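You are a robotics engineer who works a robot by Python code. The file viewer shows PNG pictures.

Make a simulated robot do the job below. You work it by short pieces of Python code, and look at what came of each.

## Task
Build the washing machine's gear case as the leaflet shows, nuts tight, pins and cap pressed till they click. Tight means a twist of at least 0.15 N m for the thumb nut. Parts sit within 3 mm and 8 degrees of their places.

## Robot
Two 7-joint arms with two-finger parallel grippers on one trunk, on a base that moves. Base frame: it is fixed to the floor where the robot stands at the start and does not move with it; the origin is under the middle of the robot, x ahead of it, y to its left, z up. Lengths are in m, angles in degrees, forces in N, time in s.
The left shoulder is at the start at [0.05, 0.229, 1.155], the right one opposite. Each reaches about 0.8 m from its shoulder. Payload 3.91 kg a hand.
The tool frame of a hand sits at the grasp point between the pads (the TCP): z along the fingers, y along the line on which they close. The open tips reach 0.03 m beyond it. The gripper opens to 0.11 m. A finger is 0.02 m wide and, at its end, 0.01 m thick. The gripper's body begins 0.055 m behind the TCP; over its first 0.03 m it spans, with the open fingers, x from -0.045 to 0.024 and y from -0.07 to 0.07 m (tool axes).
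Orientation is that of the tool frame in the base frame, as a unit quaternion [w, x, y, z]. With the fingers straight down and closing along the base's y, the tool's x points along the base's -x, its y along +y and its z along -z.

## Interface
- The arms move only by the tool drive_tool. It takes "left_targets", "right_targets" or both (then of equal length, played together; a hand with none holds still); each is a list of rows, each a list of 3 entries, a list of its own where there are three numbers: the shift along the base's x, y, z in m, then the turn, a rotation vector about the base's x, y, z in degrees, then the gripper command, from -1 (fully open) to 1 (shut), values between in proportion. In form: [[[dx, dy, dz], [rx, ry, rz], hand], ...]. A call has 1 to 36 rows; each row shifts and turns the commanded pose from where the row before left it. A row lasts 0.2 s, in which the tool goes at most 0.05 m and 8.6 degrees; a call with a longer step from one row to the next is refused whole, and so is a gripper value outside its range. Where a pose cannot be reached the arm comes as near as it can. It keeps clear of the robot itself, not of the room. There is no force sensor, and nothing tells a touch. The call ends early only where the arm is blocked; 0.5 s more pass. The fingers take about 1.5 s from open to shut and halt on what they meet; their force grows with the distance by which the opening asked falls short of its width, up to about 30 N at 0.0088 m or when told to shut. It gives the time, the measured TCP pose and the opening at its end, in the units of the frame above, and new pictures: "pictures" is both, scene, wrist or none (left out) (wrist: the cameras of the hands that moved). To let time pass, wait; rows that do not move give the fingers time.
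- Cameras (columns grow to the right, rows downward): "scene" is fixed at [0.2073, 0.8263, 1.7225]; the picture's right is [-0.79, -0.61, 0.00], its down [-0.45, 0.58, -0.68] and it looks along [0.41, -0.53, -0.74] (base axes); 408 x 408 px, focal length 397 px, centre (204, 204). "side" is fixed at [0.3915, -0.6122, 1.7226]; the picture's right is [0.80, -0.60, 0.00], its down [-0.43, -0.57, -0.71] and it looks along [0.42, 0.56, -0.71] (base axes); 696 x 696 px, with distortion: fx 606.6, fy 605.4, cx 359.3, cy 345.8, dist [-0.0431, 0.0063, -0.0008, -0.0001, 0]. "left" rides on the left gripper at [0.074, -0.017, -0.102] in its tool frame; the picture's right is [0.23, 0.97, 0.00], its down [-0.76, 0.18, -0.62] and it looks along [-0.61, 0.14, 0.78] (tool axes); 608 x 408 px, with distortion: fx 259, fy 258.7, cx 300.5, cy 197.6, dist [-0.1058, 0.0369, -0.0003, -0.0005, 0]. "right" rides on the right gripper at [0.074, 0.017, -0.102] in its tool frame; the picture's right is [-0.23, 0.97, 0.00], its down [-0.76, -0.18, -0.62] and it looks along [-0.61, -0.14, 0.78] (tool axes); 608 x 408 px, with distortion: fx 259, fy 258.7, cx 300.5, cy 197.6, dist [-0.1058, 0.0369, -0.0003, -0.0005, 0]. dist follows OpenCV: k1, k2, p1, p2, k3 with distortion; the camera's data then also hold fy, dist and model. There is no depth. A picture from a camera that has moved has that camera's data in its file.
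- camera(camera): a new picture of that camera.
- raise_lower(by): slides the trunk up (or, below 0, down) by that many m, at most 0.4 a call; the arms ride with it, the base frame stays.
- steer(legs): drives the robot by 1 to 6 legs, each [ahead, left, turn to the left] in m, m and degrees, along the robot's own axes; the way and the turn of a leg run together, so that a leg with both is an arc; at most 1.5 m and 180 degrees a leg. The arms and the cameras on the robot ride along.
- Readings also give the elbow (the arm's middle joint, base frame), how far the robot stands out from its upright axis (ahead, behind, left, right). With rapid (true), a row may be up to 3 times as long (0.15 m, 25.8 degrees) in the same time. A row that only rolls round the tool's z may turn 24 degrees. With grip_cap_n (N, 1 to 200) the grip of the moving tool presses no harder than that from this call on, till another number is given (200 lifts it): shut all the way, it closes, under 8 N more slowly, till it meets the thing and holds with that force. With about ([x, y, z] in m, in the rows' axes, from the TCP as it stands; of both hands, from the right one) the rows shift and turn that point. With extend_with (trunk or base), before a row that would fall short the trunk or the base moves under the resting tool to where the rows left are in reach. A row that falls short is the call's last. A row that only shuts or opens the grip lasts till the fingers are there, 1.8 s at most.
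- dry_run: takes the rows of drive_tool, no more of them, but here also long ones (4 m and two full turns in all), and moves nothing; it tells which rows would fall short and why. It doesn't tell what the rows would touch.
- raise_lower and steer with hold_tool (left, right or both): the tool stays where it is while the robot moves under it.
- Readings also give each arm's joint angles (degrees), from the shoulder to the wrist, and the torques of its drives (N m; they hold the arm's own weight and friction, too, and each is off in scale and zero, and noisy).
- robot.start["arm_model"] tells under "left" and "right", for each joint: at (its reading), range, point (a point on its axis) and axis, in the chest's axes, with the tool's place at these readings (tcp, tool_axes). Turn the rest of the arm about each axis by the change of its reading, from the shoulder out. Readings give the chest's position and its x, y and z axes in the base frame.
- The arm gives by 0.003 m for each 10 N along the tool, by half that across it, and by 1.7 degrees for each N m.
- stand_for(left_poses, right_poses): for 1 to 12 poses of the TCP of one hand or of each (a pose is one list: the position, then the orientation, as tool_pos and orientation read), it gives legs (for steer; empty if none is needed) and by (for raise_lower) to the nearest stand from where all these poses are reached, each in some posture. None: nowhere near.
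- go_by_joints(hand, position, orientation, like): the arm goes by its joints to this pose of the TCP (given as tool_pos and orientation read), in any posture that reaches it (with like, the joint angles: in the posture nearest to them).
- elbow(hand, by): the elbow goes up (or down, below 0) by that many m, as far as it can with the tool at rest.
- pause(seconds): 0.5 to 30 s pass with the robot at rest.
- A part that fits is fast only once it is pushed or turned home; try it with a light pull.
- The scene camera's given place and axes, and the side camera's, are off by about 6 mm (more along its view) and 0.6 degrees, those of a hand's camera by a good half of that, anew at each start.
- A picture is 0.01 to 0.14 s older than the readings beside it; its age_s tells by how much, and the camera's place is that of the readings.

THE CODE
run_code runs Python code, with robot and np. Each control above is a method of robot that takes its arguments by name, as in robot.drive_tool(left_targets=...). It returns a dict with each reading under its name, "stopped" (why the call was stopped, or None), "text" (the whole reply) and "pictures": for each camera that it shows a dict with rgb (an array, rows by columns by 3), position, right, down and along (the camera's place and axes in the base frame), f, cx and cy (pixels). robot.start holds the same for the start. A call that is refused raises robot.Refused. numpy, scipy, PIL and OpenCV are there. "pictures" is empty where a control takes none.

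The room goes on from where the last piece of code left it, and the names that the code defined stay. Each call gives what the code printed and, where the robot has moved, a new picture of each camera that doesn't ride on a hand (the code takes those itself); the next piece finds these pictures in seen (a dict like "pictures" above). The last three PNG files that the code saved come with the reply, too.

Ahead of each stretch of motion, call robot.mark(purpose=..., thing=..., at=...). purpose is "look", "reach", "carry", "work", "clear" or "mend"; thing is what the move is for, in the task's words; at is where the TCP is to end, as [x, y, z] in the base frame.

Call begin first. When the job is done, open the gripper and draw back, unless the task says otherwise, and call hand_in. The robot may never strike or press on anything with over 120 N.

Request:
begin()

```text
The code runs in /workdir/runs/start0.
time_s: 0.0
left_tool_pos: [0.3103, 0.168, 1.1305]
left_orientation: [0.0, -0.001, 1.0, 0.0]
left_finger_gap: 0.11
left_joint angles: [104.5, 47.9, -69.6, 125.6, -62.8, 108.5, -95.9]
left_joint torques: [10.12, -0.61, 5.1, -2.97, -0.05, 0.09, 0.01]
left_elbow: [0.259, 0.4461, 1.2174]
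right_tool_pos: [0.4119, -0.064, 1.217]
right_orientation: [0.0, 0.0, 1.0, 0.0]
right_finger_gap: 0.1101
right_joint angles: [112.1, 20.2, -72.2, 86.9, -68.6, 115.2, -105.2]
right_joint torques: [13.1, -0.15, 5.58, -1.47, -0.05, 0.01, 0.02]
right_elbow: [0.3221, -0.3176, 1.2736]
trunk travel left (down, up): [-0.375, 0.128]
robot x, y, heading: [-0.0045, 0.0048, -0.1]
stands out: [0.457, 0.295, 0.513, 0.386]
chest position: [0.0005, 0.0001, 1.155]
chest axes: [[1.0, 0.0, 0.0], [0.0, 1.0, 0.0], [0.0, 0.0, 1.0]]
at 0 s; pictures: scene, side
```

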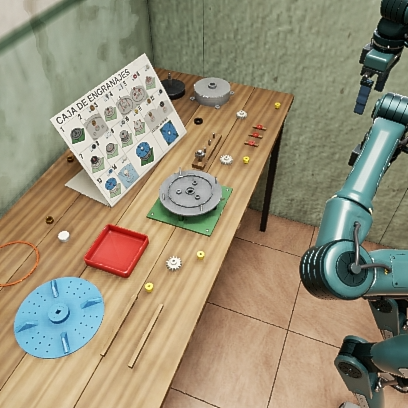

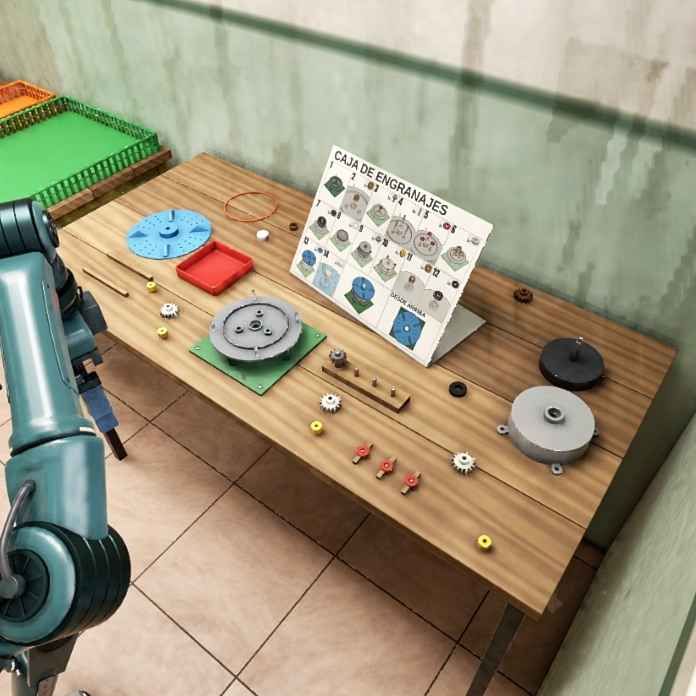

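```python
import numpy as np, cv2, json
from PIL import Image
print(robot.start.keys())
for k,v in robot.start.items():
    if k not in('pictures','text'): print(k,v)
P=robot.start['pictures']
for k,v in P.items():
    print(k,{a:b for a,b in v.items() if a!='rgb'})
def save(name,rgb,box=None,s=1):
    im=Image.fromarray(np.asarray(rgb).astype(np.uint8))
    if box: im=im.crop(box)
    if s!=1: im=im.resize((int(im.width*s),int(im.height*s)),Image.LANCZOS)
    im.save(name)
save('a.png',P['side']['rgb'],(280,135,500,375),5)
l=robot.camera(camera='left'); r=robot.camera(camera='right')
print(l.keys())
save('l.png',l['pictures']['left']['rgb'],None,2)
save('r.png',r['pictures']['right']['rgb'],None,2)
```

```text
dict_keys(['stopped', 'text', 'time_s', 'left_tool_pos', 'left_orientation', 'left_finger_gap', 'left_joint angles', 'left_joint torques', 'left_elbow', 'right_tool_pos', 'right_orientation', 'right_finger_gap', 'right_joint angles', 'right_joint torques', 'right_elbow', 'trunk travel left (down, up)', 'robot x, y, heading', 'stands out', 'chest position', 'chest axes', 'pictures', 'arm_model'])
stopped None
time_s 0.0
left_tool_pos [0.3103, 0.168, 1.1305]
left_orientation [0.0, -0.001, 1.0, 0.0]
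left_finger_gap 0.11
left_joint angles [104.5, 47.9, -69.6, 125.6, -62.8, 108.5, -95.9]
left_joint torques [10.12, -0.61, 5.1, -2.97, -0.05, 0.09, 0.01]
left_elbow [0.259, 0.4461, 1.2174]
right_tool_pos [0.4119, -0.064, 1.217]
right_orientation [0.0, 0.0, 1.0, 0.0]
right_finger_gap 0.1101
right_joint angles [112.1, 20.2, -72.2, 86.9, -68.6, 115.2, -105.2]
right_joint torques [13.1, -0.15, 5.58, -1.47, -0.05, 0.01, 0.02]
right_elbow [0.3221, -0.3176, 1.2736]
trunk travel left (down, up) [-0.375, 0.128]
robot x, y, heading [-0.0045, 0.0048, -0.1]
stands out [0.457, 0.295, 0.513, 0.386]
chest position [0.0005, 0.0001, 1.155]
chest axes [[1.0, 0.0, 0.0], [0.0, 1.0, 0.0], [0.0, 0.0, 1.0]]
arm_model {'left': {'at': [104.48, 47.89, -69.58, 125.6, -62.76, 108.52, -95.89], 'range': [[-66.0, 170.0], [-23.0, 147.0], [-147.0, 147.0], [2.0, 144.0], [-164.0, 164.0], [-115.0, 115.0], [-172.0, 172.0]], 'point': [[0.05, 0.1646, 0.0], [0.05, 0.229, 0.0], [0.1104, 0.298, 0.0156], [0.263, 0.4464, 0.0622], [0.2898, 0.3606, 0.1015], [0.3099, 0.1683, 0.1664], [0.3099, 0.1683, 0.1114]], 'axis': [[0.0, -1.0, 0.0], [-0.25, 0.0, 0.9683], [-0.6493, -0.7418, -0.1676], [0.4849, -0.234, -0.8427], [-0.0984, 0.9428, -0.3184], [0.9946, 0.1039, 0.0003], [-0.0004, 0.0008, 1.0]], 'slides': [False, False, False, False, False, False, False], 'tcp': [0.31, 0.1681, -0.0236], 'tool_axes': [[-1.0, -0.0012, -0.0004], [-0.0012, 1.0, -0.0008], [0.0004, -0.0008, -1.0]]}, 'right': {'at': [112.1, 20.19, -72.22, 86.86, -68.59, 115.16, -105.17], 'range': [[-66.0, 170.0], [-23.0, 147.0], [-147.0, 147.0], [2.0, 144.0], [-164.0, 164.0], [-115.0, 115.0], [-172.0, 172.0]], 'point': [[0.05, -0.1646, 0.0], [0.05, -0.229, 0.0], [0.1309, -0.2611, 0.0328], [0.3234, -0.3181, 0.1176], [0.3633, -0.2421, 0.1651], [0.4116, -0.0639, 0.2518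], [0.4116, -0.0639, 0.1968]], 'axis': [[0.0, -1.0, 0.0], [0.3763, 0.0, -0.9265], [0.8696, -0.3451, 0.3532], [-0.4559, -0.2866, 0.8426], [0.2369, 0.8735, 0.4253], [-0.9651, 0.2617, 0.0], [0.0001, 0.0001, -1.0]], 'slides': [False, False, False, False, False, False, False], 'tcp': [0.4116, -0.0639, 0.0618], 'tool_axes': [[-1.0, 0.0, -0.0001], [0.0, 1.0, 0.0001], [0.0001, 0.0001, -1.0]]}}
scene {'position': array([0.2073, 0.8263, 1.7225]), 'right': array([-0.7903, -0.6127,  0.    ]), 'down': array([-0.4512,  0.582 , -0.6765]), 'along': array([ 0.4145, -0.5346, -0.7364]), 'f': 397.3, 'cx': 204.0, 'cy': 204.0, 'age_s': 0.108}
right {'position': array([ 0.3379, -0.0474,  1.3183]), 'right': array([2.271e-01, 9.738e-01, 4.000e-04]), 'down': array([ 0.762 , -0.1779,  0.6226]), 'along': array([ 0.6065, -0.141 , -0.7824]), 'f': 259.0, 'cx': 300.5, 'cy': 197.6, 'fy': 258.7, 'dist': array([-0.1058,  0.0369, -0.0003, -0.0005,  0.    ]), 'model': 'radial', 'age_s': 0.049}
left {'position': array([0.2365, 0.1511, 1.2326]), 'right': array([-0.2294,  0.9734, -0.0019]), 'down': array([0.7612, 0.1806, 0.6229]), 'along': array([ 0.6066,  0.1415, -0.7823]), 'f': 259.0, 'cx': 300.5, 'cy': 197.6, 'fy': 258.7, 'dist': array([-0.1058,  0.0369, -0.0003, -0.0005,  0.    ]), 'model': 'radial', 'age_s': 0.049}
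side {'position': array([ 0.3915, -0.6122,  1.7226]), 'right': array([ 0.7986, -0.6019,  0.    ]), 'down': array([-0.4263, -0.5656, -0.7059]), 'along': array([ 0.4249,  0.5637, -0.7083]), 'f': 606.6, 'cx': 359.3, 'cy': 345.8, 'fy': 605.4, 'dist': array([-0.0431,  0.0063, -0.0008, -0.0001,  0.    ]), 'model': 'radial', 'age_s': 0.077}
dict_keys(['stopped', 'text', 'taken', 'pictures'])
at 0 s; pictures: a.png, l.png, r.png
```

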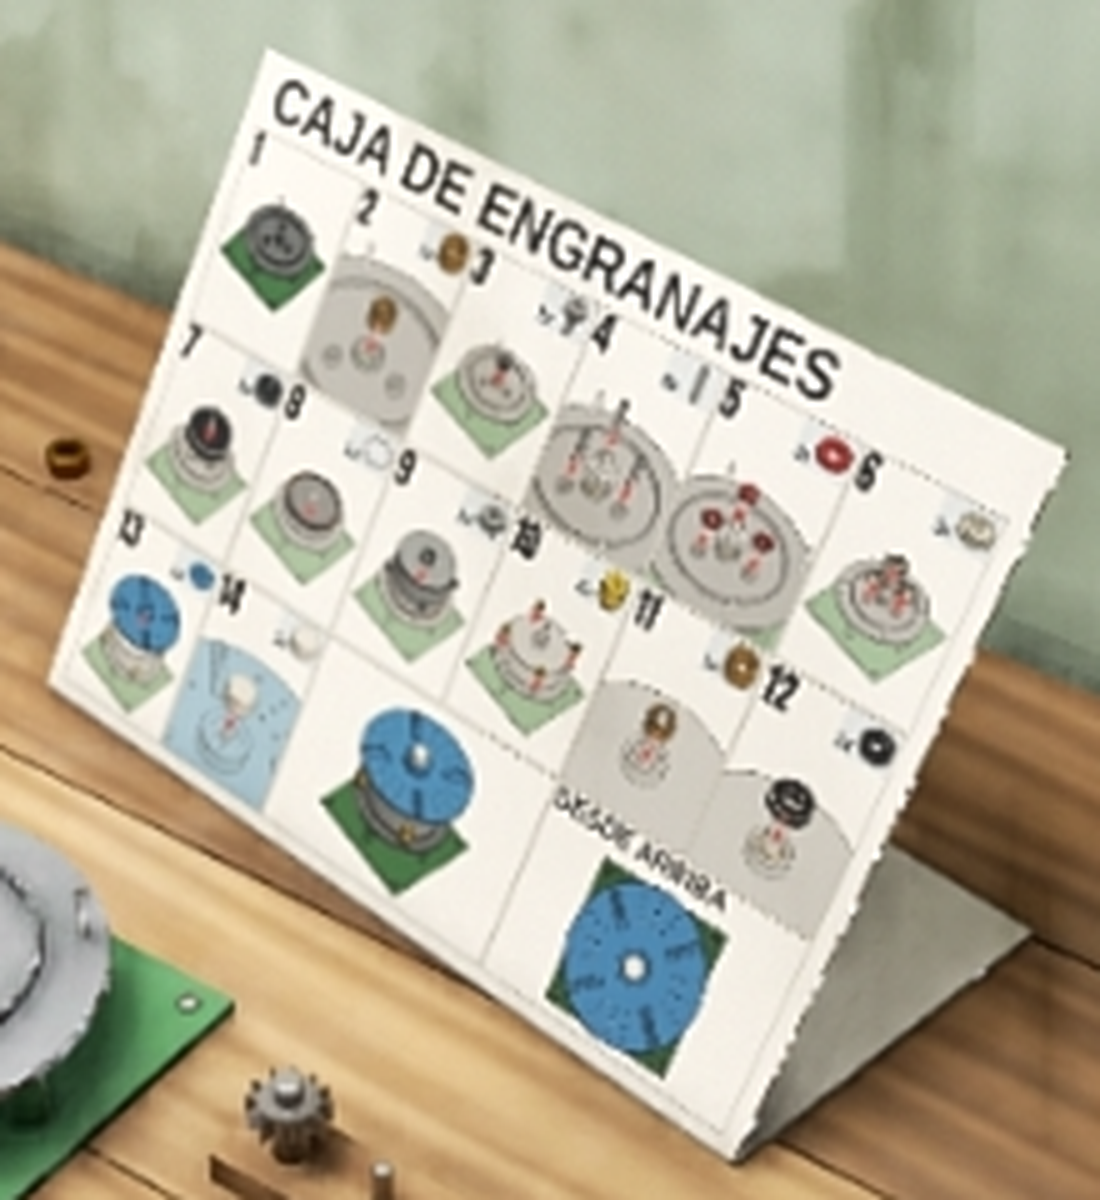

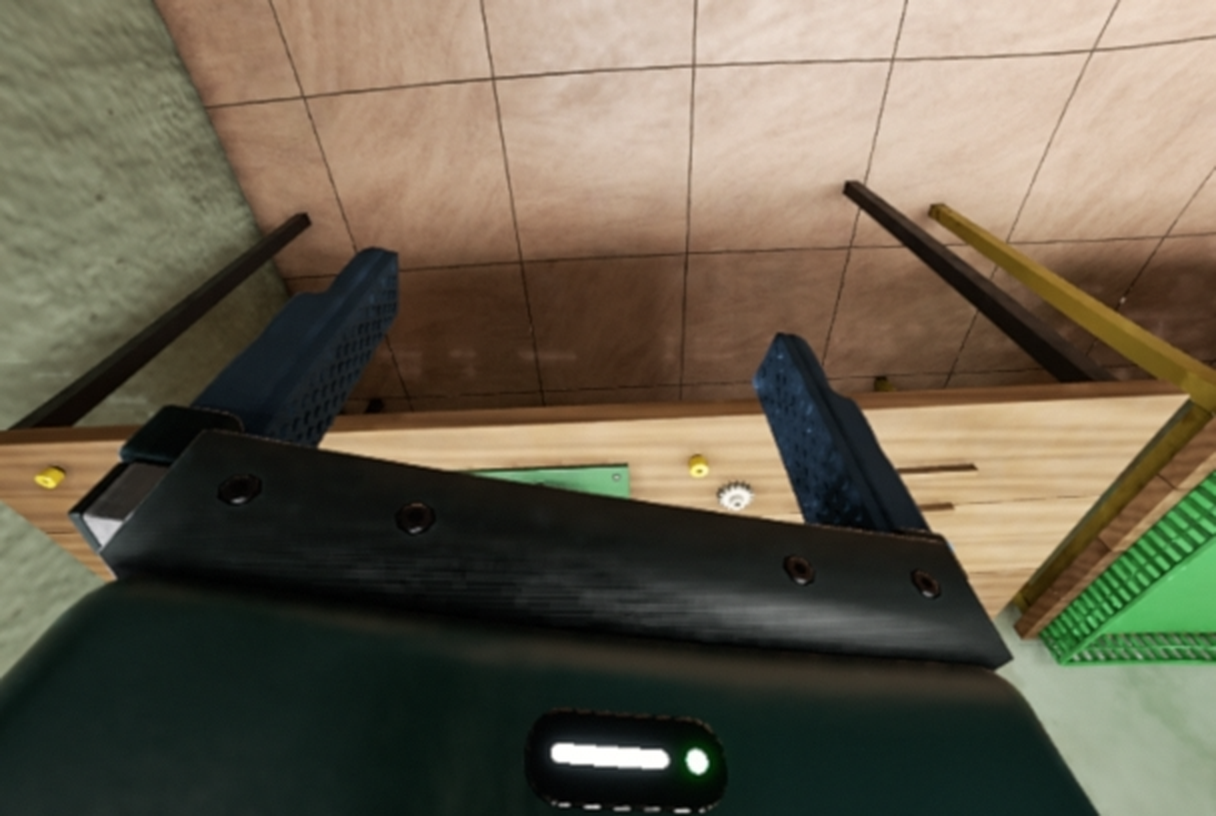

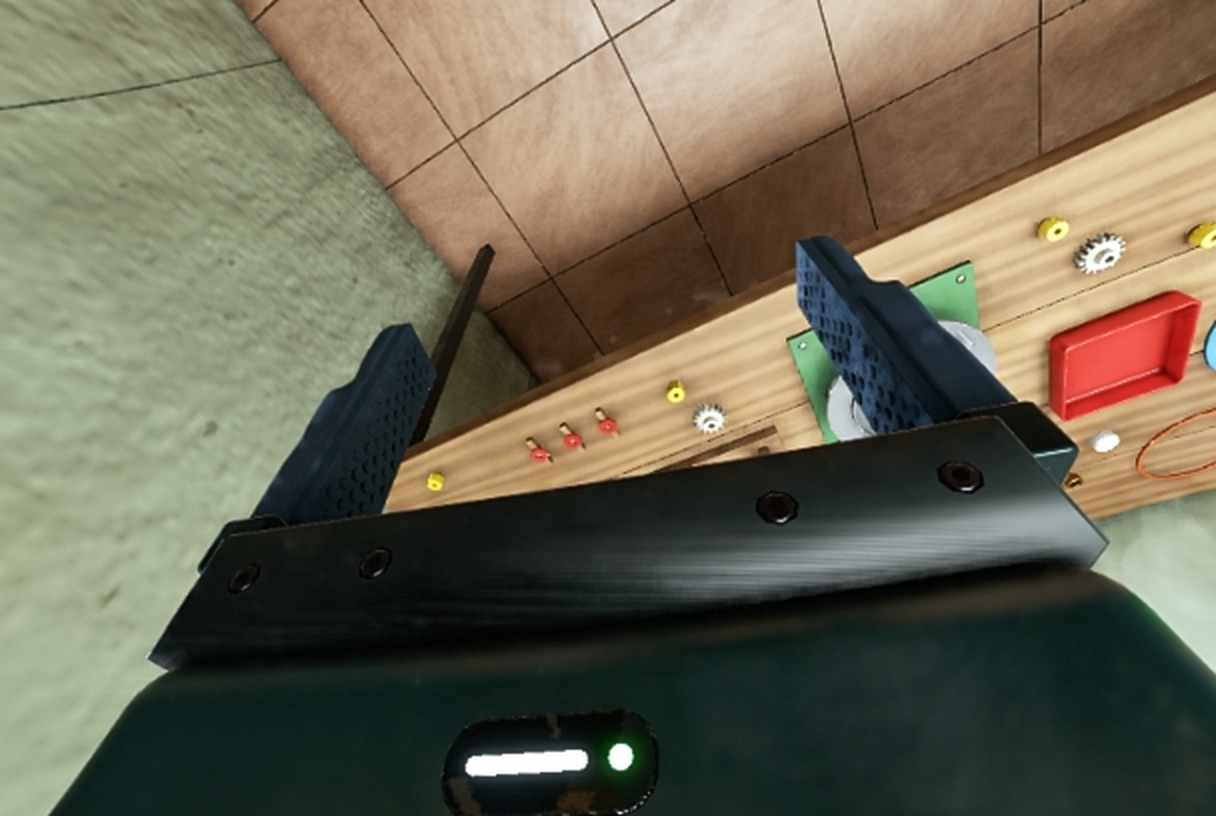

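```python
save('a.png',P['side']['rgb'],(180,280,430,450),5)
save('b.png',P['side']['rgb'],(400,270,640,570),4)
save('c.png',P['side']['rgb'],(60,170,320,350),5)
```

```text
at 0 s; pictures: a.png, b.png, c.png
```

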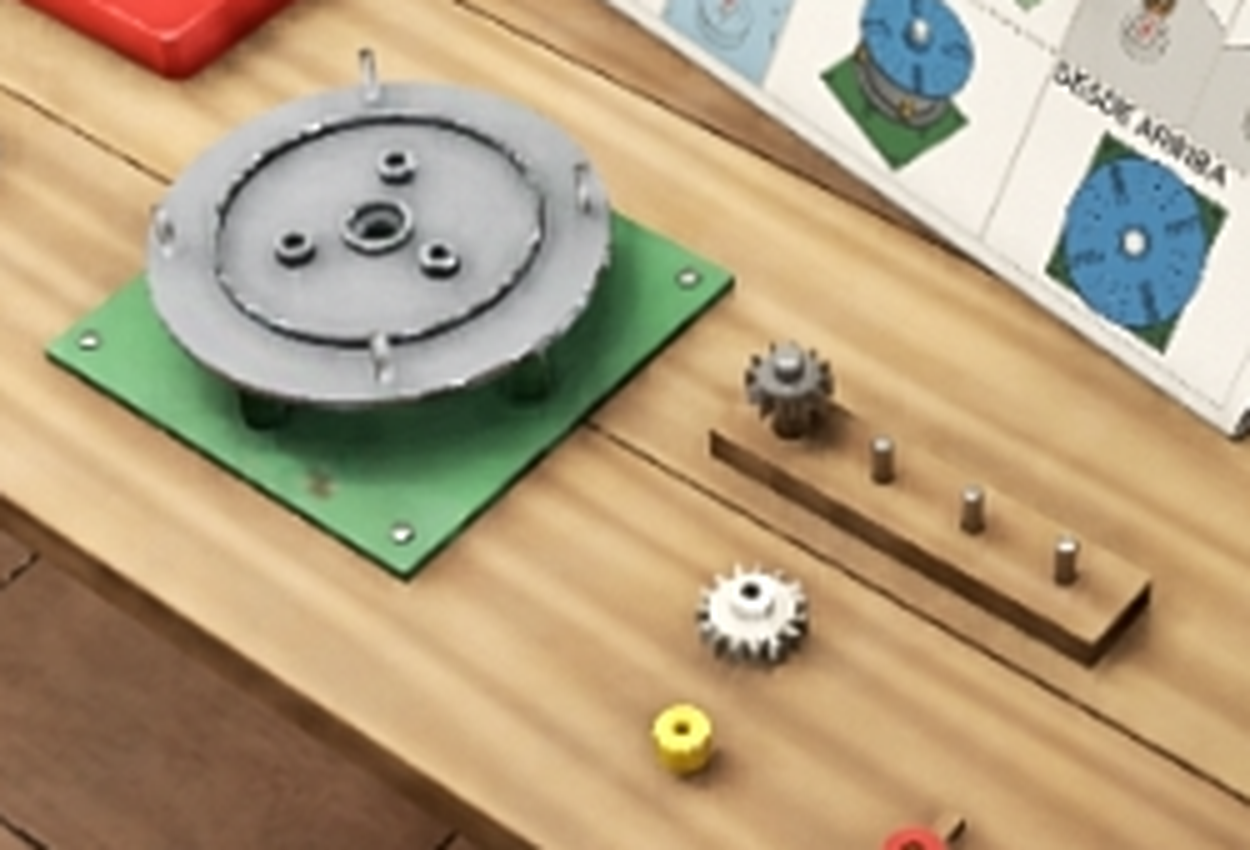

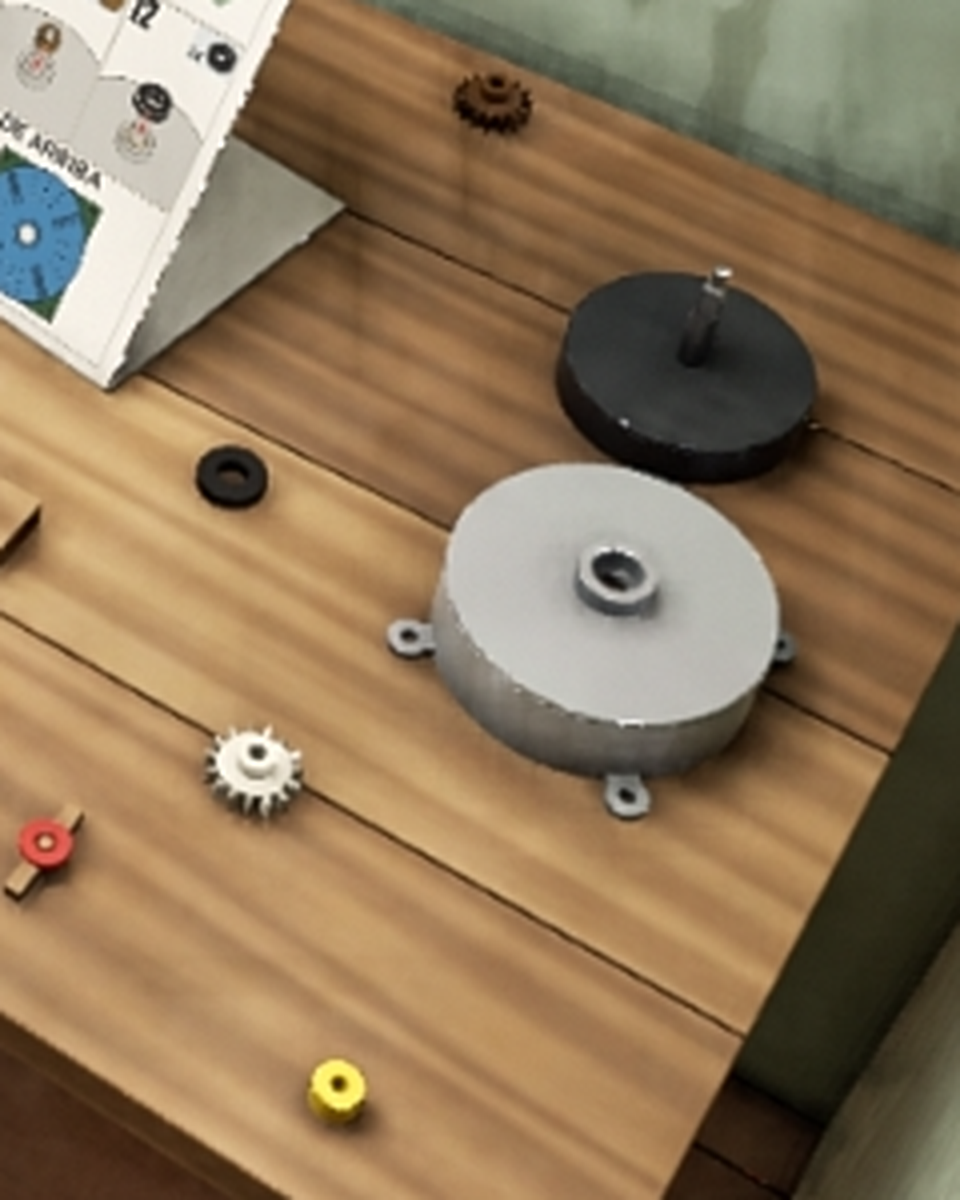

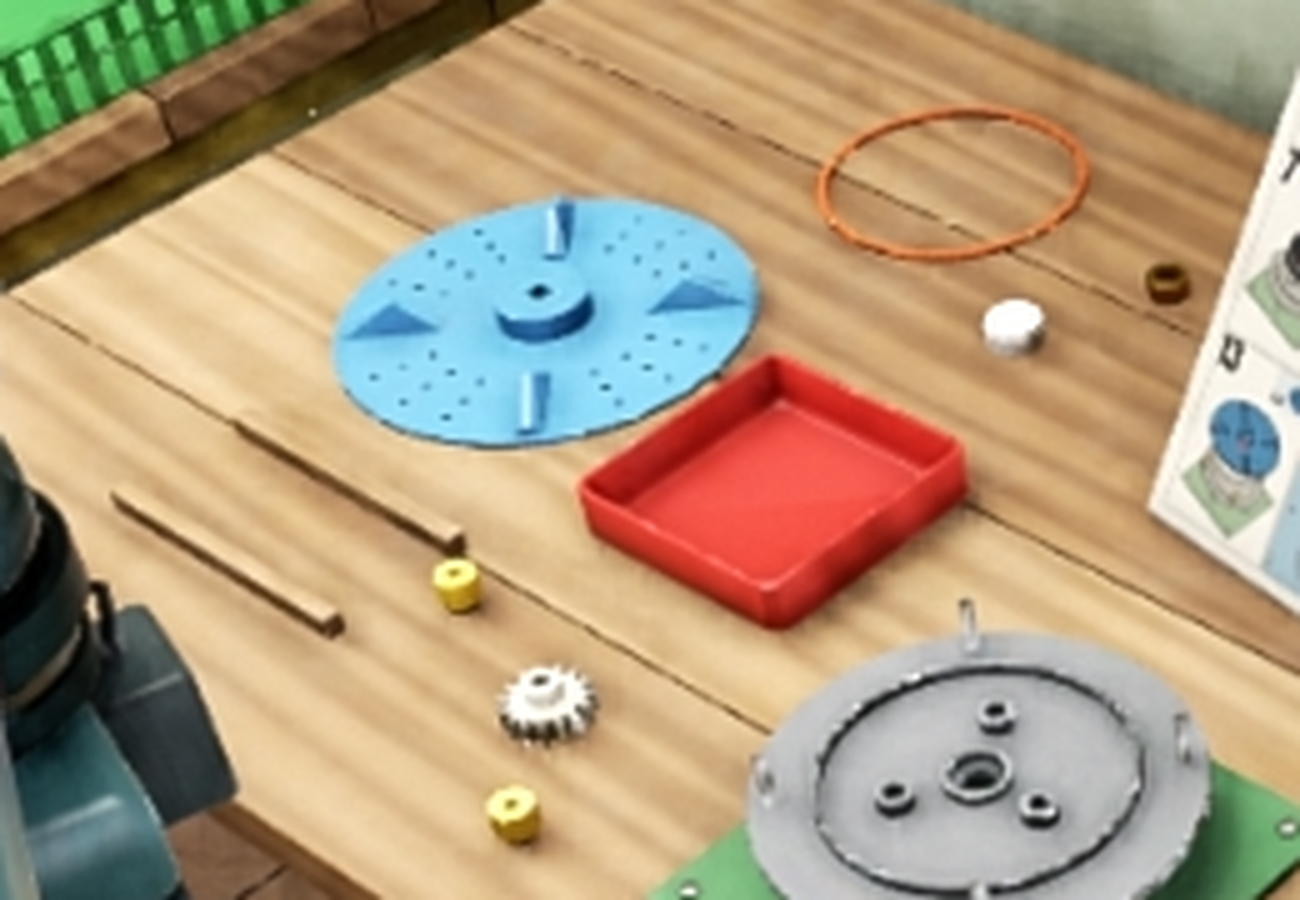

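```python
save('a.png',P['scene']['rgb'],(40,45,200,215),7)
save('b.png',P['scene']['rgb'],(140,65,300,245),7)
save('c.png',P['scene']['rgb'],(0,190,220,380),5)
```

```text
at 0 s; pictures: a.png, b.png, c.png
```

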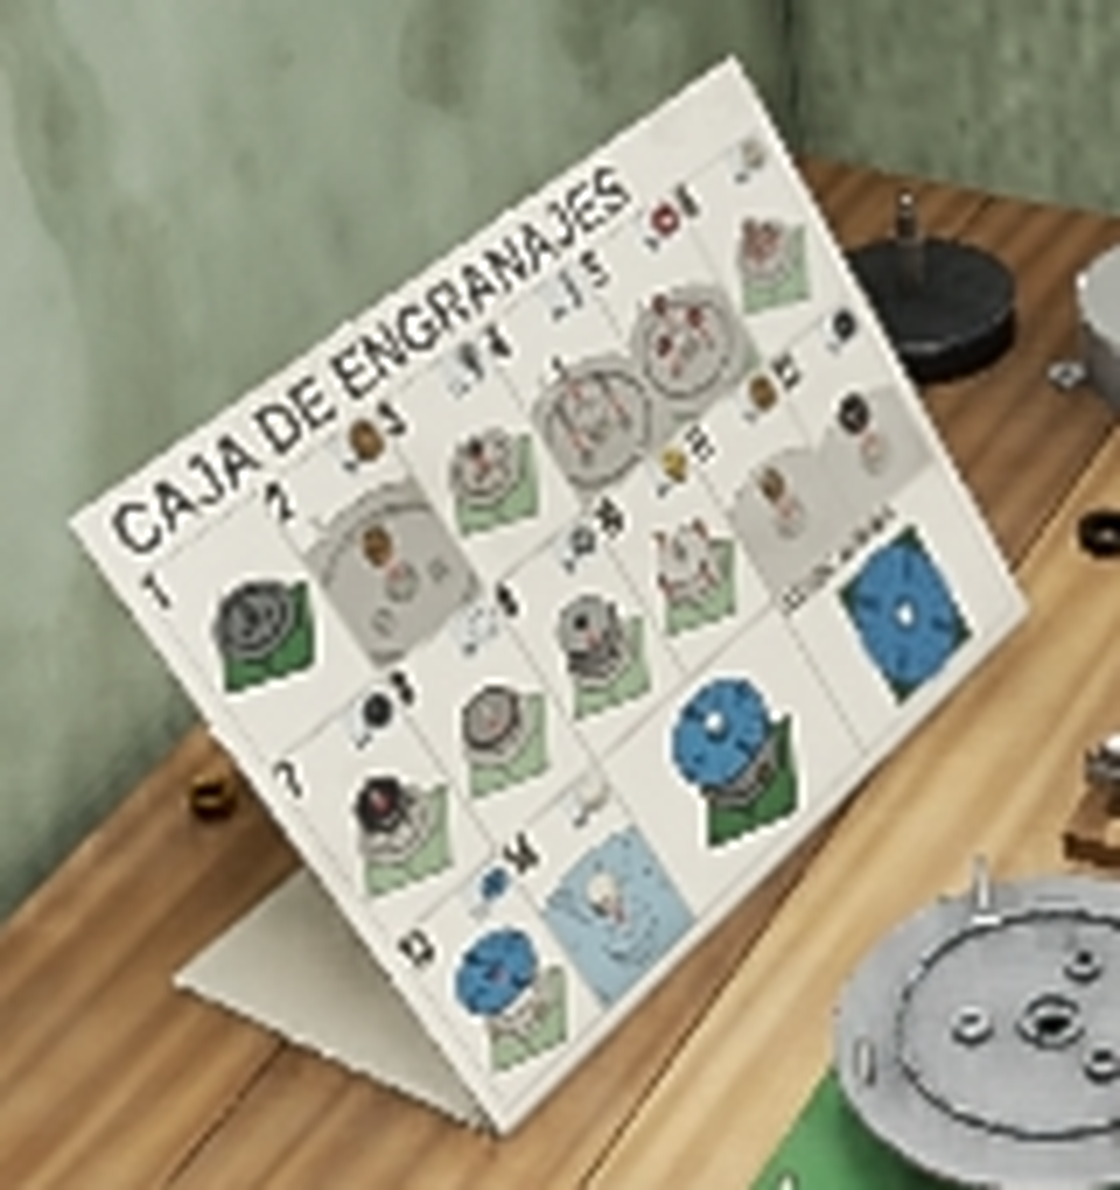

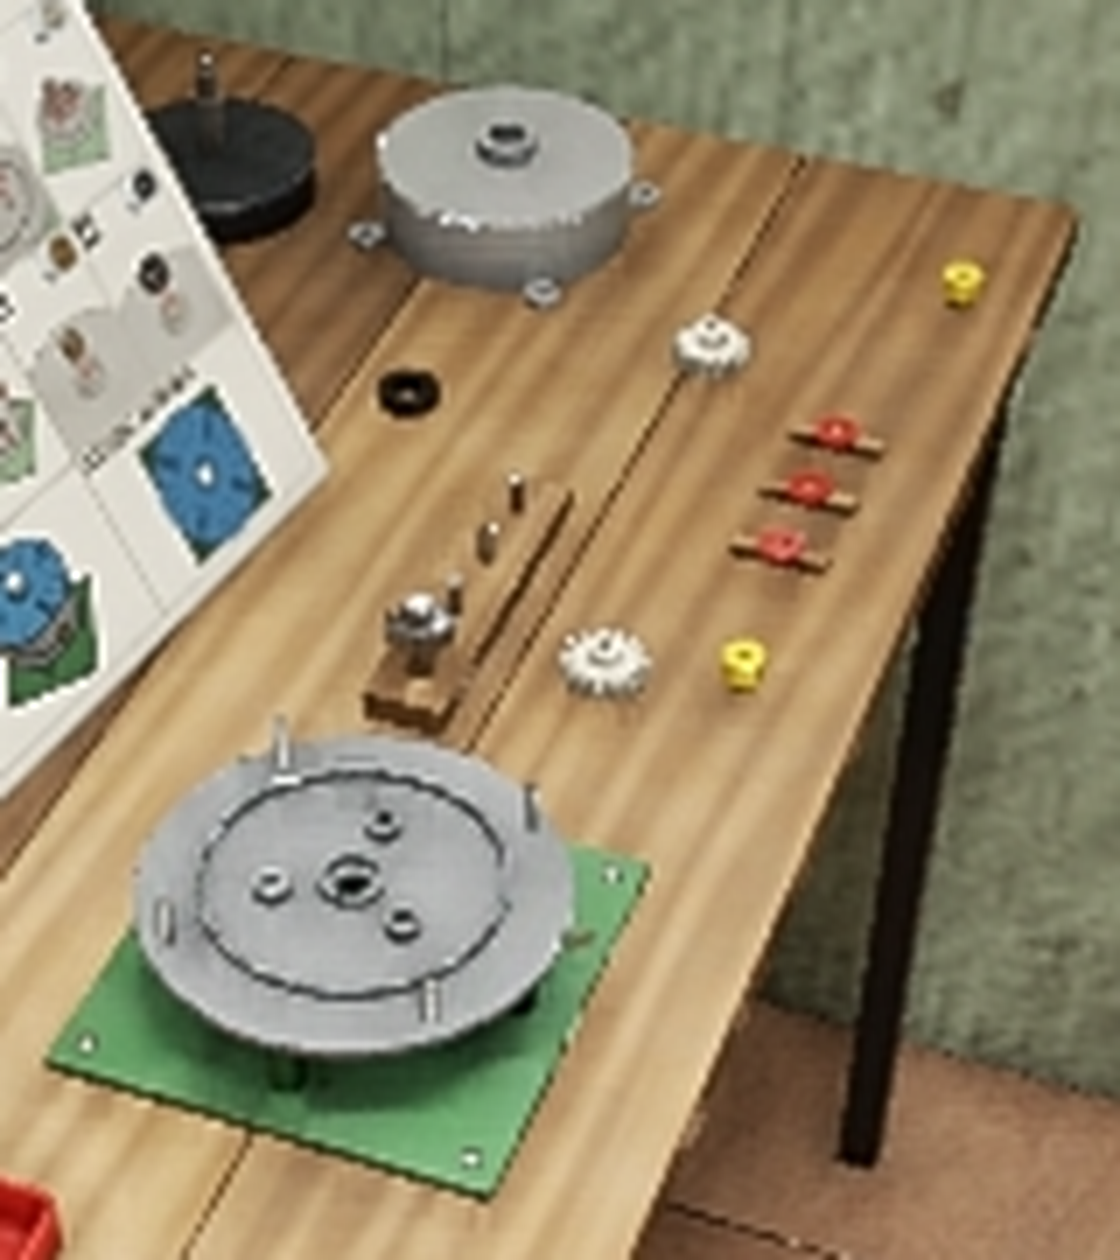

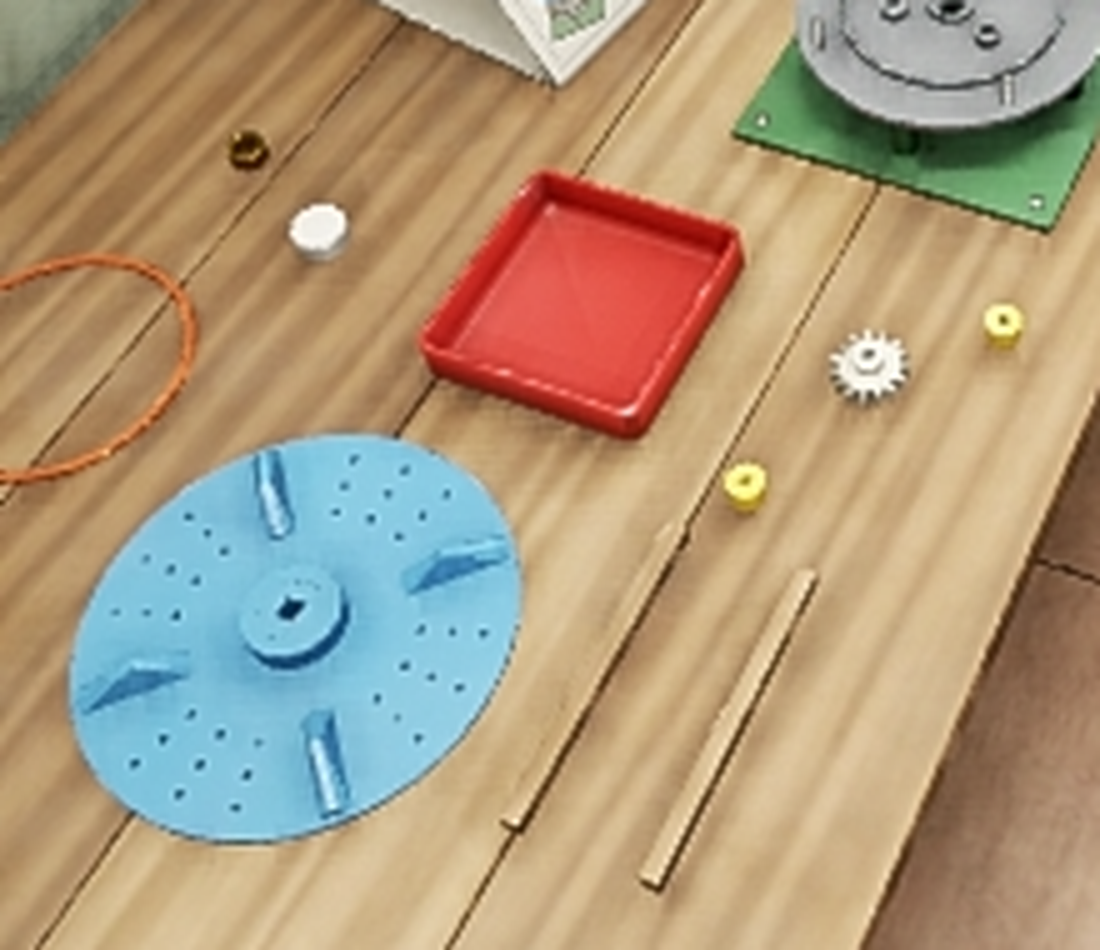

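```python
from scipy.spatial.transform import Rotation as Rot
from scipy.optimize import least_squares
np.set_printoptions(precision=4,suppress=True,linewidth=150)
def K(c):
    return np.array([[c['f'],0,c['cx']],[0,c.get('fy',c['f']),c['cy']],[0,0,1.]]), np.array(c.get('dist',np.zeros(5)),float)
def Rc(c):
    R=np.array([c['right'],c['down'],c['along']],float)
    u,_,vt=np.linalg.svd(R); return u@vt
def ray(c,uv):
    k,d=K(c)
    p=cv2.undistortPointsIter(np.array(uv,float).reshape(1,1,2),k,d,None,None,(cv2.TERM_CRITERIA_COUNT|cv2.TERM_CRITERIA_EPS,100,1e-10)).ravel()
    v=Rc(c).T@np.array([p[0],p[1],1.]); return np.array(c['position'],float),v/np.linalg.norm(v)
def proj(c,X):
    X=np.array(X,float); one=X.ndim==1
    k,d=K(c); Y=(X.reshape(-1,3)-np.array(c['position']))@Rc(c).T
    x=Y[:,0]/Y[:,2]; y=Y[:,1]/Y[:,2]; r2=x*x+y*y
    rad=1+d[0]*r2+d[1]*r2*r2+d[4]*r2**3
    xd=x*rad+2*d[2]*x*y+d[3]*(r2+2*x*x); yd=y*rad+d[2]*(r2+2*y*y)+2*d[3]*x*y
    p=np.stack([k[0,0]*xd+k[0,2],k[1,1]*yd+k[1,2]],1)
    return p[0] if one else p
def onz(c,uv,z):
    o,v=ray(c,uv); return o+v*(z-o[2])/v[2]
def tri(obs):
    A=np.zeros((3,3));b=np.zeros(3)
    for c,uv in obs:
        o,v=ray(c,uv); M=np.eye(3)-np.outer(v,v); A+=M;b+=M@o
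    X=np.linalg.solve(A,b)
    return X,[np.round(proj(c,X)-np.array(uv),1) for c,uv in obs]
S=P['side'];C=P['scene']
def cs(x,y,box,s): return (box[0]+x/s,box[1]+y/s)
A=lambda x,y:cs(x,y,(180,280),5); B=lambda x,y:cs(x,y,(400,270),4); Cc=lambda x,y:cs(x,y,(60,170),5)
a=lambda x,y:cs(x,y,(40,45),7); b=lambda x,y:cs(x,y,(140,65),7); c=lambda x,y:cs(x,y,(0,190),5)
pts={
'centre':(A(377,224),b(351,881)),
'boss1':(A(293,242),b(401,922)),'boss2':(A(396,161),b(271,885)),'boss3':(A(438,255),b(383,820)),
'scr_fl':(A(88,341),b(470,1158)),'scr_fr':(A(402,534),b(612,876)),
'stud_bl':(A(365,52),b(161,905)),'stud_br':(A(579,168),b(281,722)),'stud_fr':(A(379,340),b(531,789)),'stud_fl':(A(160,210),b(430,985)),
'sun':(A(788,352),b(420,604)),'pin1':(A(882,443),b(455,580)),'pin2':(A(973,493),b(489,529)),'pin3':(A(1066,544),b(516,479)),
'gearA':(A(751,591),b(605,645)),'nutA':(A(682,728),b(744,655)),
'gearB':(B(257,752),b(711,326)),'nutB':(B(338,1083),b(962,272)),'wash3':(B(45,842),b(838,430)),
'seal':(B(232,472),b(409,388)),'cover':(B(617,570),b(507,137)),'ringshaft':(B(723,272),b(206,60)),
'gearC':(Cc(541,681),c(870,354)),'nutC':(Cc(513,804),c(1003,320)),'nutD':(Cc(456,573),c(745,481)),
'puls':(Cc(540,291),c(291,608)),'cap':(Cc(1013,320),c(319,226)),'bush1':(Cc(1166,277),c(247,145)),
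'leafBL':((290,271.5),a(503,1137)),'leafBR':((427.5,367),a(1030,610)),'leafTL':((333.6,144.6),a(68,522)),'leafTR':((494,225),a(733,56)),
'tabFR':((541,618),b(1077,208)),
}
T0={}
for k,(u,v) in pts.items():
    X,e=tri([(S,u),(C,v)]); T0[k]=X; print(k,X,e)
```

```text
centre [0.7459 0.2094 0.8987] [array([-3.1,  3.7]), array([-2.5, -2.2])]
boss1 [0.7129 0.2175 0.9017] [array([-3.3,  3.7]), array([-2.6, -2.2])]
boss2 [0.769  0.2337 0.9019] [array([-3.1,  3.8]), array([-2.5, -2.3])]
boss3 [0.7548 0.176  0.9026] [array([-3. ,  3.6]), array([-2.3, -2. ])]
scr_fl [0.6386 0.2674 0.8523] [array([-3.3,  3.3]), array([-2.6, -2. ])]
scr_fr [0.6871 0.1019 0.8516] [array([-3.6,  3.8]), array([-2.5, -2. ])]
stud_bl [0.7851 0.2817 0.9189] [array([-2.9,  3.7]), array([-2.5, -2.3])]
stud_br [0.8167 0.1685 0.9194] [array([-2.9,  3.8]), array([-2.3, -2.2])]
stud_fr [0.7071 0.1356 0.9177] [array([-3.1,  3.5]), array([-2.3, -1.9])]
stud_fl [0.6736 0.249  0.9173] [array([-3.5,  3.8]), array([-2.8, -2.3])]
sun [0.8331 0.052  0.9002] [array([-3.3,  4.2]), array([-2.2, -2.2])]
pin1 [0.8455 0.0088 0.8795] [array([-3.1,  3.9]), array([-2., -2.])]
pin2 [ 0.8566 -0.032   0.8796] [array([-3.3,  4.2]), array([-2.1, -2.1])]
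pin3 [ 0.8693 -0.0716  0.8793] [array([-3.1,  4. ]), array([-1.9, -1.9])]
gearA [ 0.771  -0.0102  0.8648] [array([-3.3,  3.9]), array([-2.1, -1.9])]
nutA [ 0.7161 -0.0456  0.8631] [array([-3.6,  4. ]), array([-2.2, -1.8])]
gearB [ 0.8751 -0.2541  0.867 ] [array([-3.1,  4.1]), array([-1.6, -1.6])]
nutB [ 0.7958 -0.3809  0.866 ] [array([-3.5,  4.4]), array([-1.7, -1.4])]
wash3 [ 0.7794 -0.2294  0.857 ] [array([-3.6,  4.4]), array([-2. , -1.7])]
seal [ 0.9818 -0.1277  0.8537] [array([-3.1,  4.3]), array([-1.9, -2. ])]
cover [ 1.0431 -0.2952  0.9009] [array([-3.3,  4.6]), array([-1.6, -2. ])]
ringshaft [ 1.1974 -0.2198  0.9294] [array([-3.1,  4.7]), array([-1.6, -2.3])]
gearC [0.6406 0.408  0.8642] [array([-3.4,  3.4]), array([-3. , -2.4])]
nutC [0.6    0.3474 0.8615] [array([-3.6,  3.4]), array([-3. , -2.3])]
nutD [0.6417 0.5022 0.8615] [array([-3.3,  3.3]), array([-3.2, -2.6])]
puls [0.7648 0.6839 0.8616] [array([-2.7,  3.3]), array([-3.4, -2.9])]
cap [0.9435 0.5255 0.8557] [array([-2.4,  3.6]), array([-2.8, -2.7])]
bush1 [1.0245 0.5123 0.8548] [array([-2.3,  3.6]), array([-2.7, -2.7])]
leafBL [0.9215 0.3672 0.8479] [array([-2.8,  4. ]), array([-2.7, -2.7])]
leafBR [ 0.9733 -0.0508  0.8506] [array([-3.2,  4.4]), array([-2. , -2.2])]
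leafTL [1.0702 0.386  1.1083] [array([-1.9,  4.1]), array([-2.4, -3. ])]
leafTR [ 1.1225 -0.0322  1.1095] [array([-2.4,  4.3]), array([-1.5, -2.4])]
tabFR [ 0.789  -0.508   0.8433] [array([-2.5,  3.2]), array([-1.1, -0.9])]
at 0 s; pictures: none, as the robot has not moved
```

```python
import time
src=np.float32([[333.6,144.6],[494,225],[427.5,367],[290,271.5]])-0.5
W,H=1680,1200
M=cv2.getPerspectiveTransform(np.float32([[0,0],[W,0],[W,H],[0,H]]),src)
acc=np.mean([robot.camera(camera='side')['pictures']['side']['rgb'].astype(np.float32) for i in range(6)],0)
im=cv2.warpPerspective(acc,M,(W,H),flags=cv2.INTER_LANCZOS4|cv2.WARP_INVERSE_MAP)
save('a.png',np.clip(im,0,255))
th=np.radians(16.3); U=np.array([np.cos(th),np.sin(th),0]);V=np.array([-np.sin(th),np.cos(th),0])
def uv(X): return np.array([X@U,X@V,X[2]])
for k,X in T0.items(): print(k,uv(X))
print('bush2',onz(C,a(211,795),0.855),uv(onz(C,a(211,795),0.855)), 'bush1',onz(C,c(247,145),0.855))
print('leaf foot',uv(onz(C,a(174,978),0.845)),uv(onz(S,(486,322),0.845)))
print('brown',uv(onz(S,B(497,82),0.865)))
print('gasket',uv(onz(S,Cc(953,183),0.846)))
print('table back',uv(onz(S,(677,349),0.843)),uv(onz(S,(202,152),0.843)),uv(onz(S,(60,228),0.843)))
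save('b.png',P['scene']['rgb'],(280,150,408,408),4)
```

```text
centre [ 0.7747 -0.0083  0.8987]
boss1 [0.7453 0.0087 0.9017]
boss2 [0.8037 0.0084 0.9019]
boss3 [ 0.7739 -0.0429  0.9026]
scr_fl [0.688  0.0774 0.8523]
scr_fr [ 0.6881 -0.0951  0.8516]
stud_bl [0.8326 0.05   0.9189]
stud_br [ 0.8312 -0.0675  0.9194]
stud_fr [ 0.7167 -0.0683  0.9177]
stud_fl [0.7164 0.0499 0.9173]
sun [ 0.8142 -0.184   0.9002]
pin1 [ 0.814  -0.2289  0.8795]
pin2 [ 0.8132 -0.2712  0.8796]
pin3 [ 0.8142 -0.3127  0.8793]
gearA [ 0.7372 -0.2262  0.8648]
nutA [ 0.6746 -0.2448  0.8631]
gearB [ 0.7686 -0.4895  0.867 ]
nutB [ 0.6569 -0.5889  0.866 ]
wash3 [ 0.6837 -0.4389  0.857 ]
seal [ 0.9065 -0.3981  0.8537]
cover [ 0.9183 -0.5761  0.9009]
ringshaft [ 1.0876 -0.547   0.9294]
gearC [0.7294 0.2118 0.8642]
nutC [0.6734 0.165  0.8615]
nutD [0.7568 0.3019 0.8615]
puls [0.926  0.4418 0.8616]
cap [1.053  0.2396 0.8557]
bush1 [1.1271 0.2042 0.8548]
leafBL [0.9875 0.0938 0.8479]
leafBR [ 0.9199 -0.3219  0.8506]
leafTL [1.1356 0.0701 1.1083]
leafTR [ 1.0684 -0.3459  1.1095]
tabFR [ 0.6147 -0.709   0.8433]
bush2 [1.1713 0.3067 0.855 ] [ 1.2103 -0.0344  0.855 ] bush1 [1.0099 0.5141 0.855 ]
leaf foot [1.1627 0.0683 0.845 ] [ 1.124  -0.3484  0.845 ]
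brown [ 1.2447 -0.3753  0.865 ]
gasket [1.1514 0.3688 0.846 ]
table back [ 1.2902 -0.7043  0.843 ] [1.2886 0.7062 0.843 ] [0.79   0.7006 0.843 ]
at 0 s; pictures: a.png, b.png
```

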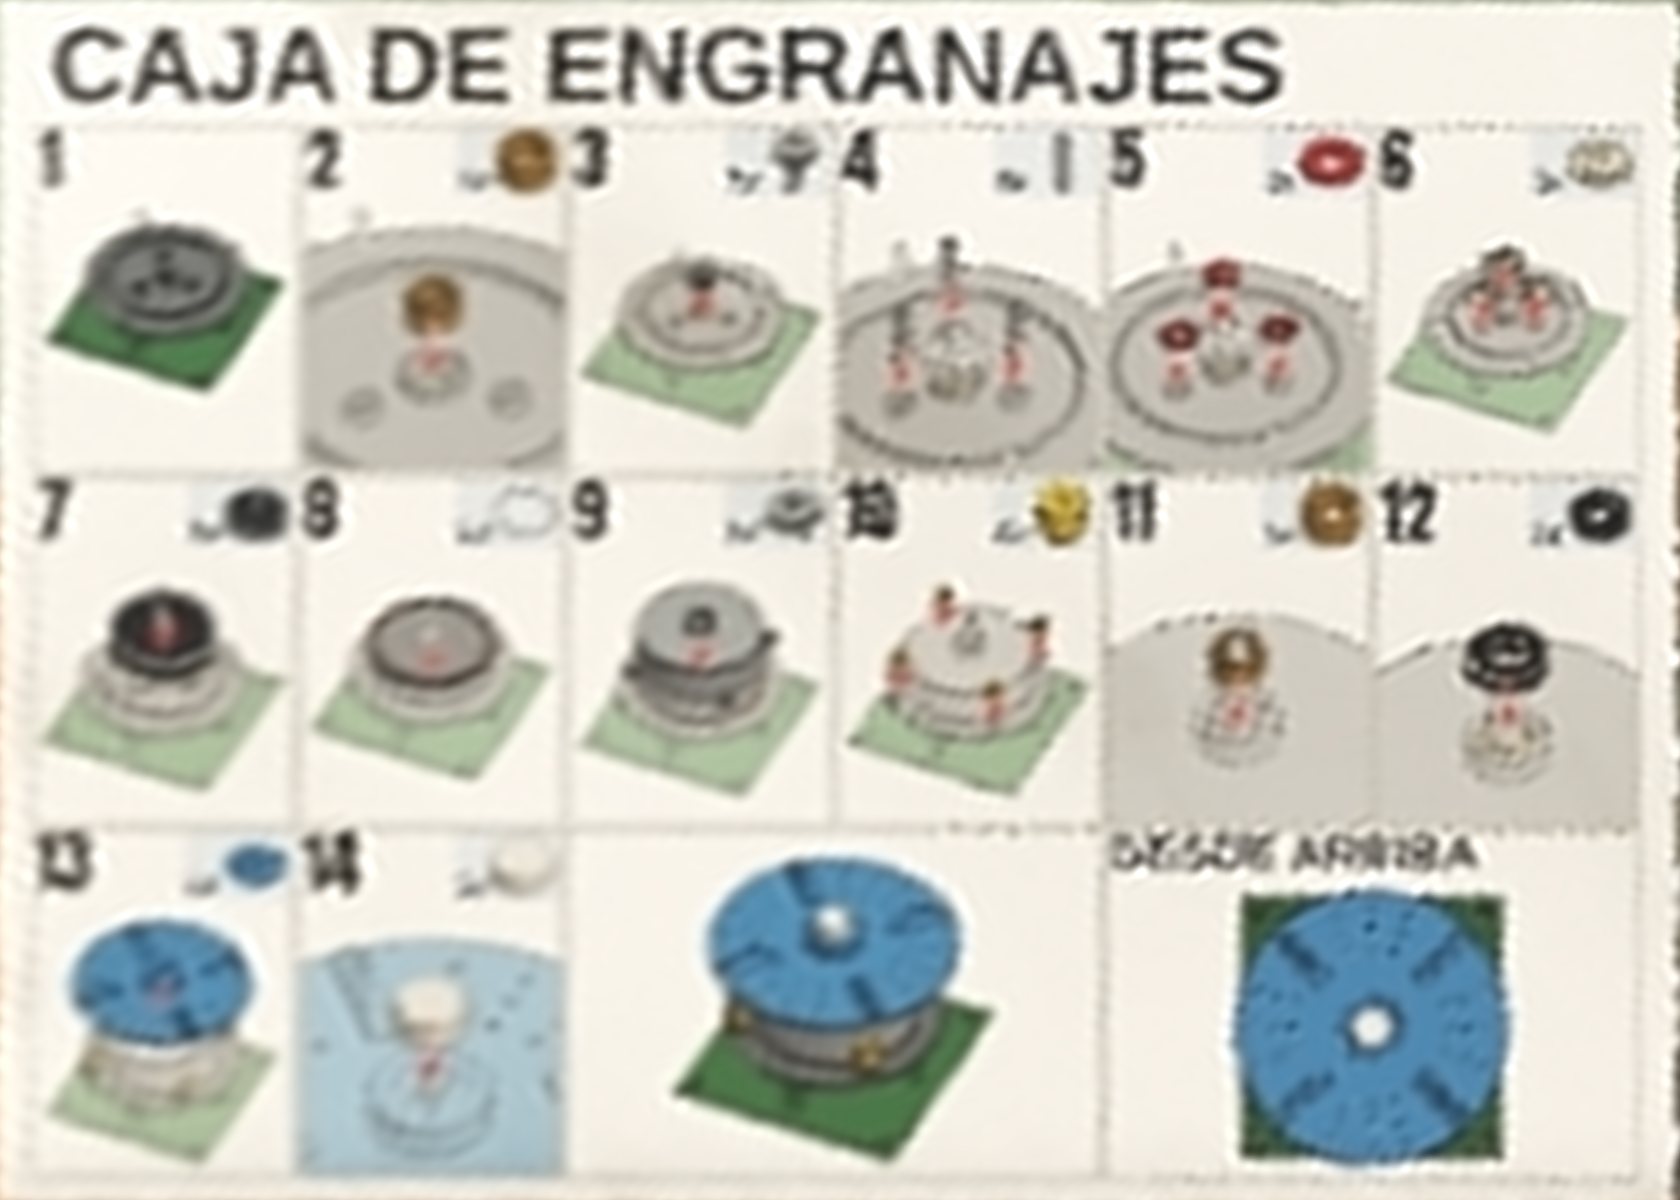

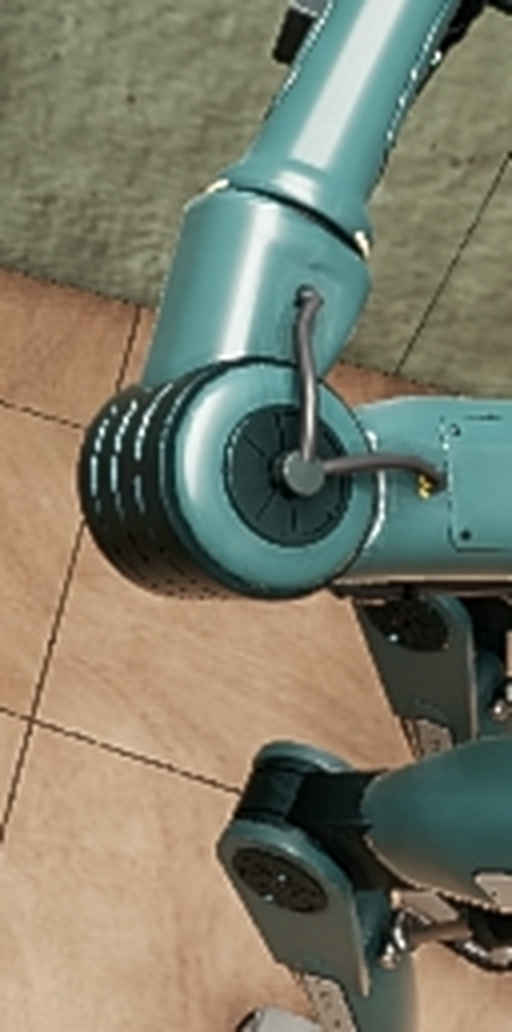

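```python
def show(r):
    for k in ('stopped','time_s','left_tool_pos','left_orientation','left_finger_gap','left_joint angles','right_tool_pos','right_orientation','right_finger_gap','right_joint angles','robot x, y, heading','chest position','stands out'):
        if k in r: print(k,r[k])
robot.mark(purpose='reach',thing='bushing',at=[0.64,0.22,1.13])
r=robot.steer(legs=[[0.33,0.055,0]])
print(r['text'])
LOG=[]
def snap(h,tag=''):
    p=robot.camera(camera=h)['pictures'][h]; p=dict(p); p['cam']=h; p['tag']=tag; LOG.append(p); return p
for k in ('left','right','side','scene'):
    p=dict(P[k]);p['cam']=k;p['tag']='start';LOG.append(p)
l=snap('left','s1');rr=snap('right','s1')
save('l.png',l['rgb'],None,2);save('r.png',rr['rgb'],None,2)
```

```text
time_s: 2.5
left_tool_pos: [0.6391, 0.2239, 1.1305]
left_orientation: [0.0, -0.001, 1.0, 0.0]
left_finger_gap: 0.11
left_joint angles: [104.5, 47.9, -69.6, 125.6, -62.8, 108.5, -95.9]
left_joint torques: [10.57, -0.34, 5.01, -2.91, -0.02, 0.11, 0.06]
left_elbow: [0.5936, 0.502, 1.2193]
right_tool_pos: [0.7412, -0.0081, 1.2163]
right_orientation: [0.0, 0.0, 1.0, 0.0]
right_finger_gap: 0.1101
right_joint angles: [112.1, 20.2, -72.2, 86.9, -68.6, 115.2, -105.2]
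right_joint torques: [13.32, 0.34, 5.75, -1.38, 0.05, 0.02, -0.01]
right_elbow: [0.6536, -0.2628, 1.272]
trunk travel left (down, up): [-0.375, 0.128]
robot x, y, heading: [0.3309, 0.0541, 0.1]
stands out: [0.457, 0.295, 0.513, 0.386]
chest position: [0.3297, 0.056, 1.1546]
chest axes: [[1.0, 0.0, -0.0003], [0.0, 1.0, 0.0], [0.0003, 0.0, 1.0]]
at 2 s; pictures: scene, side, l.png, r.png
```

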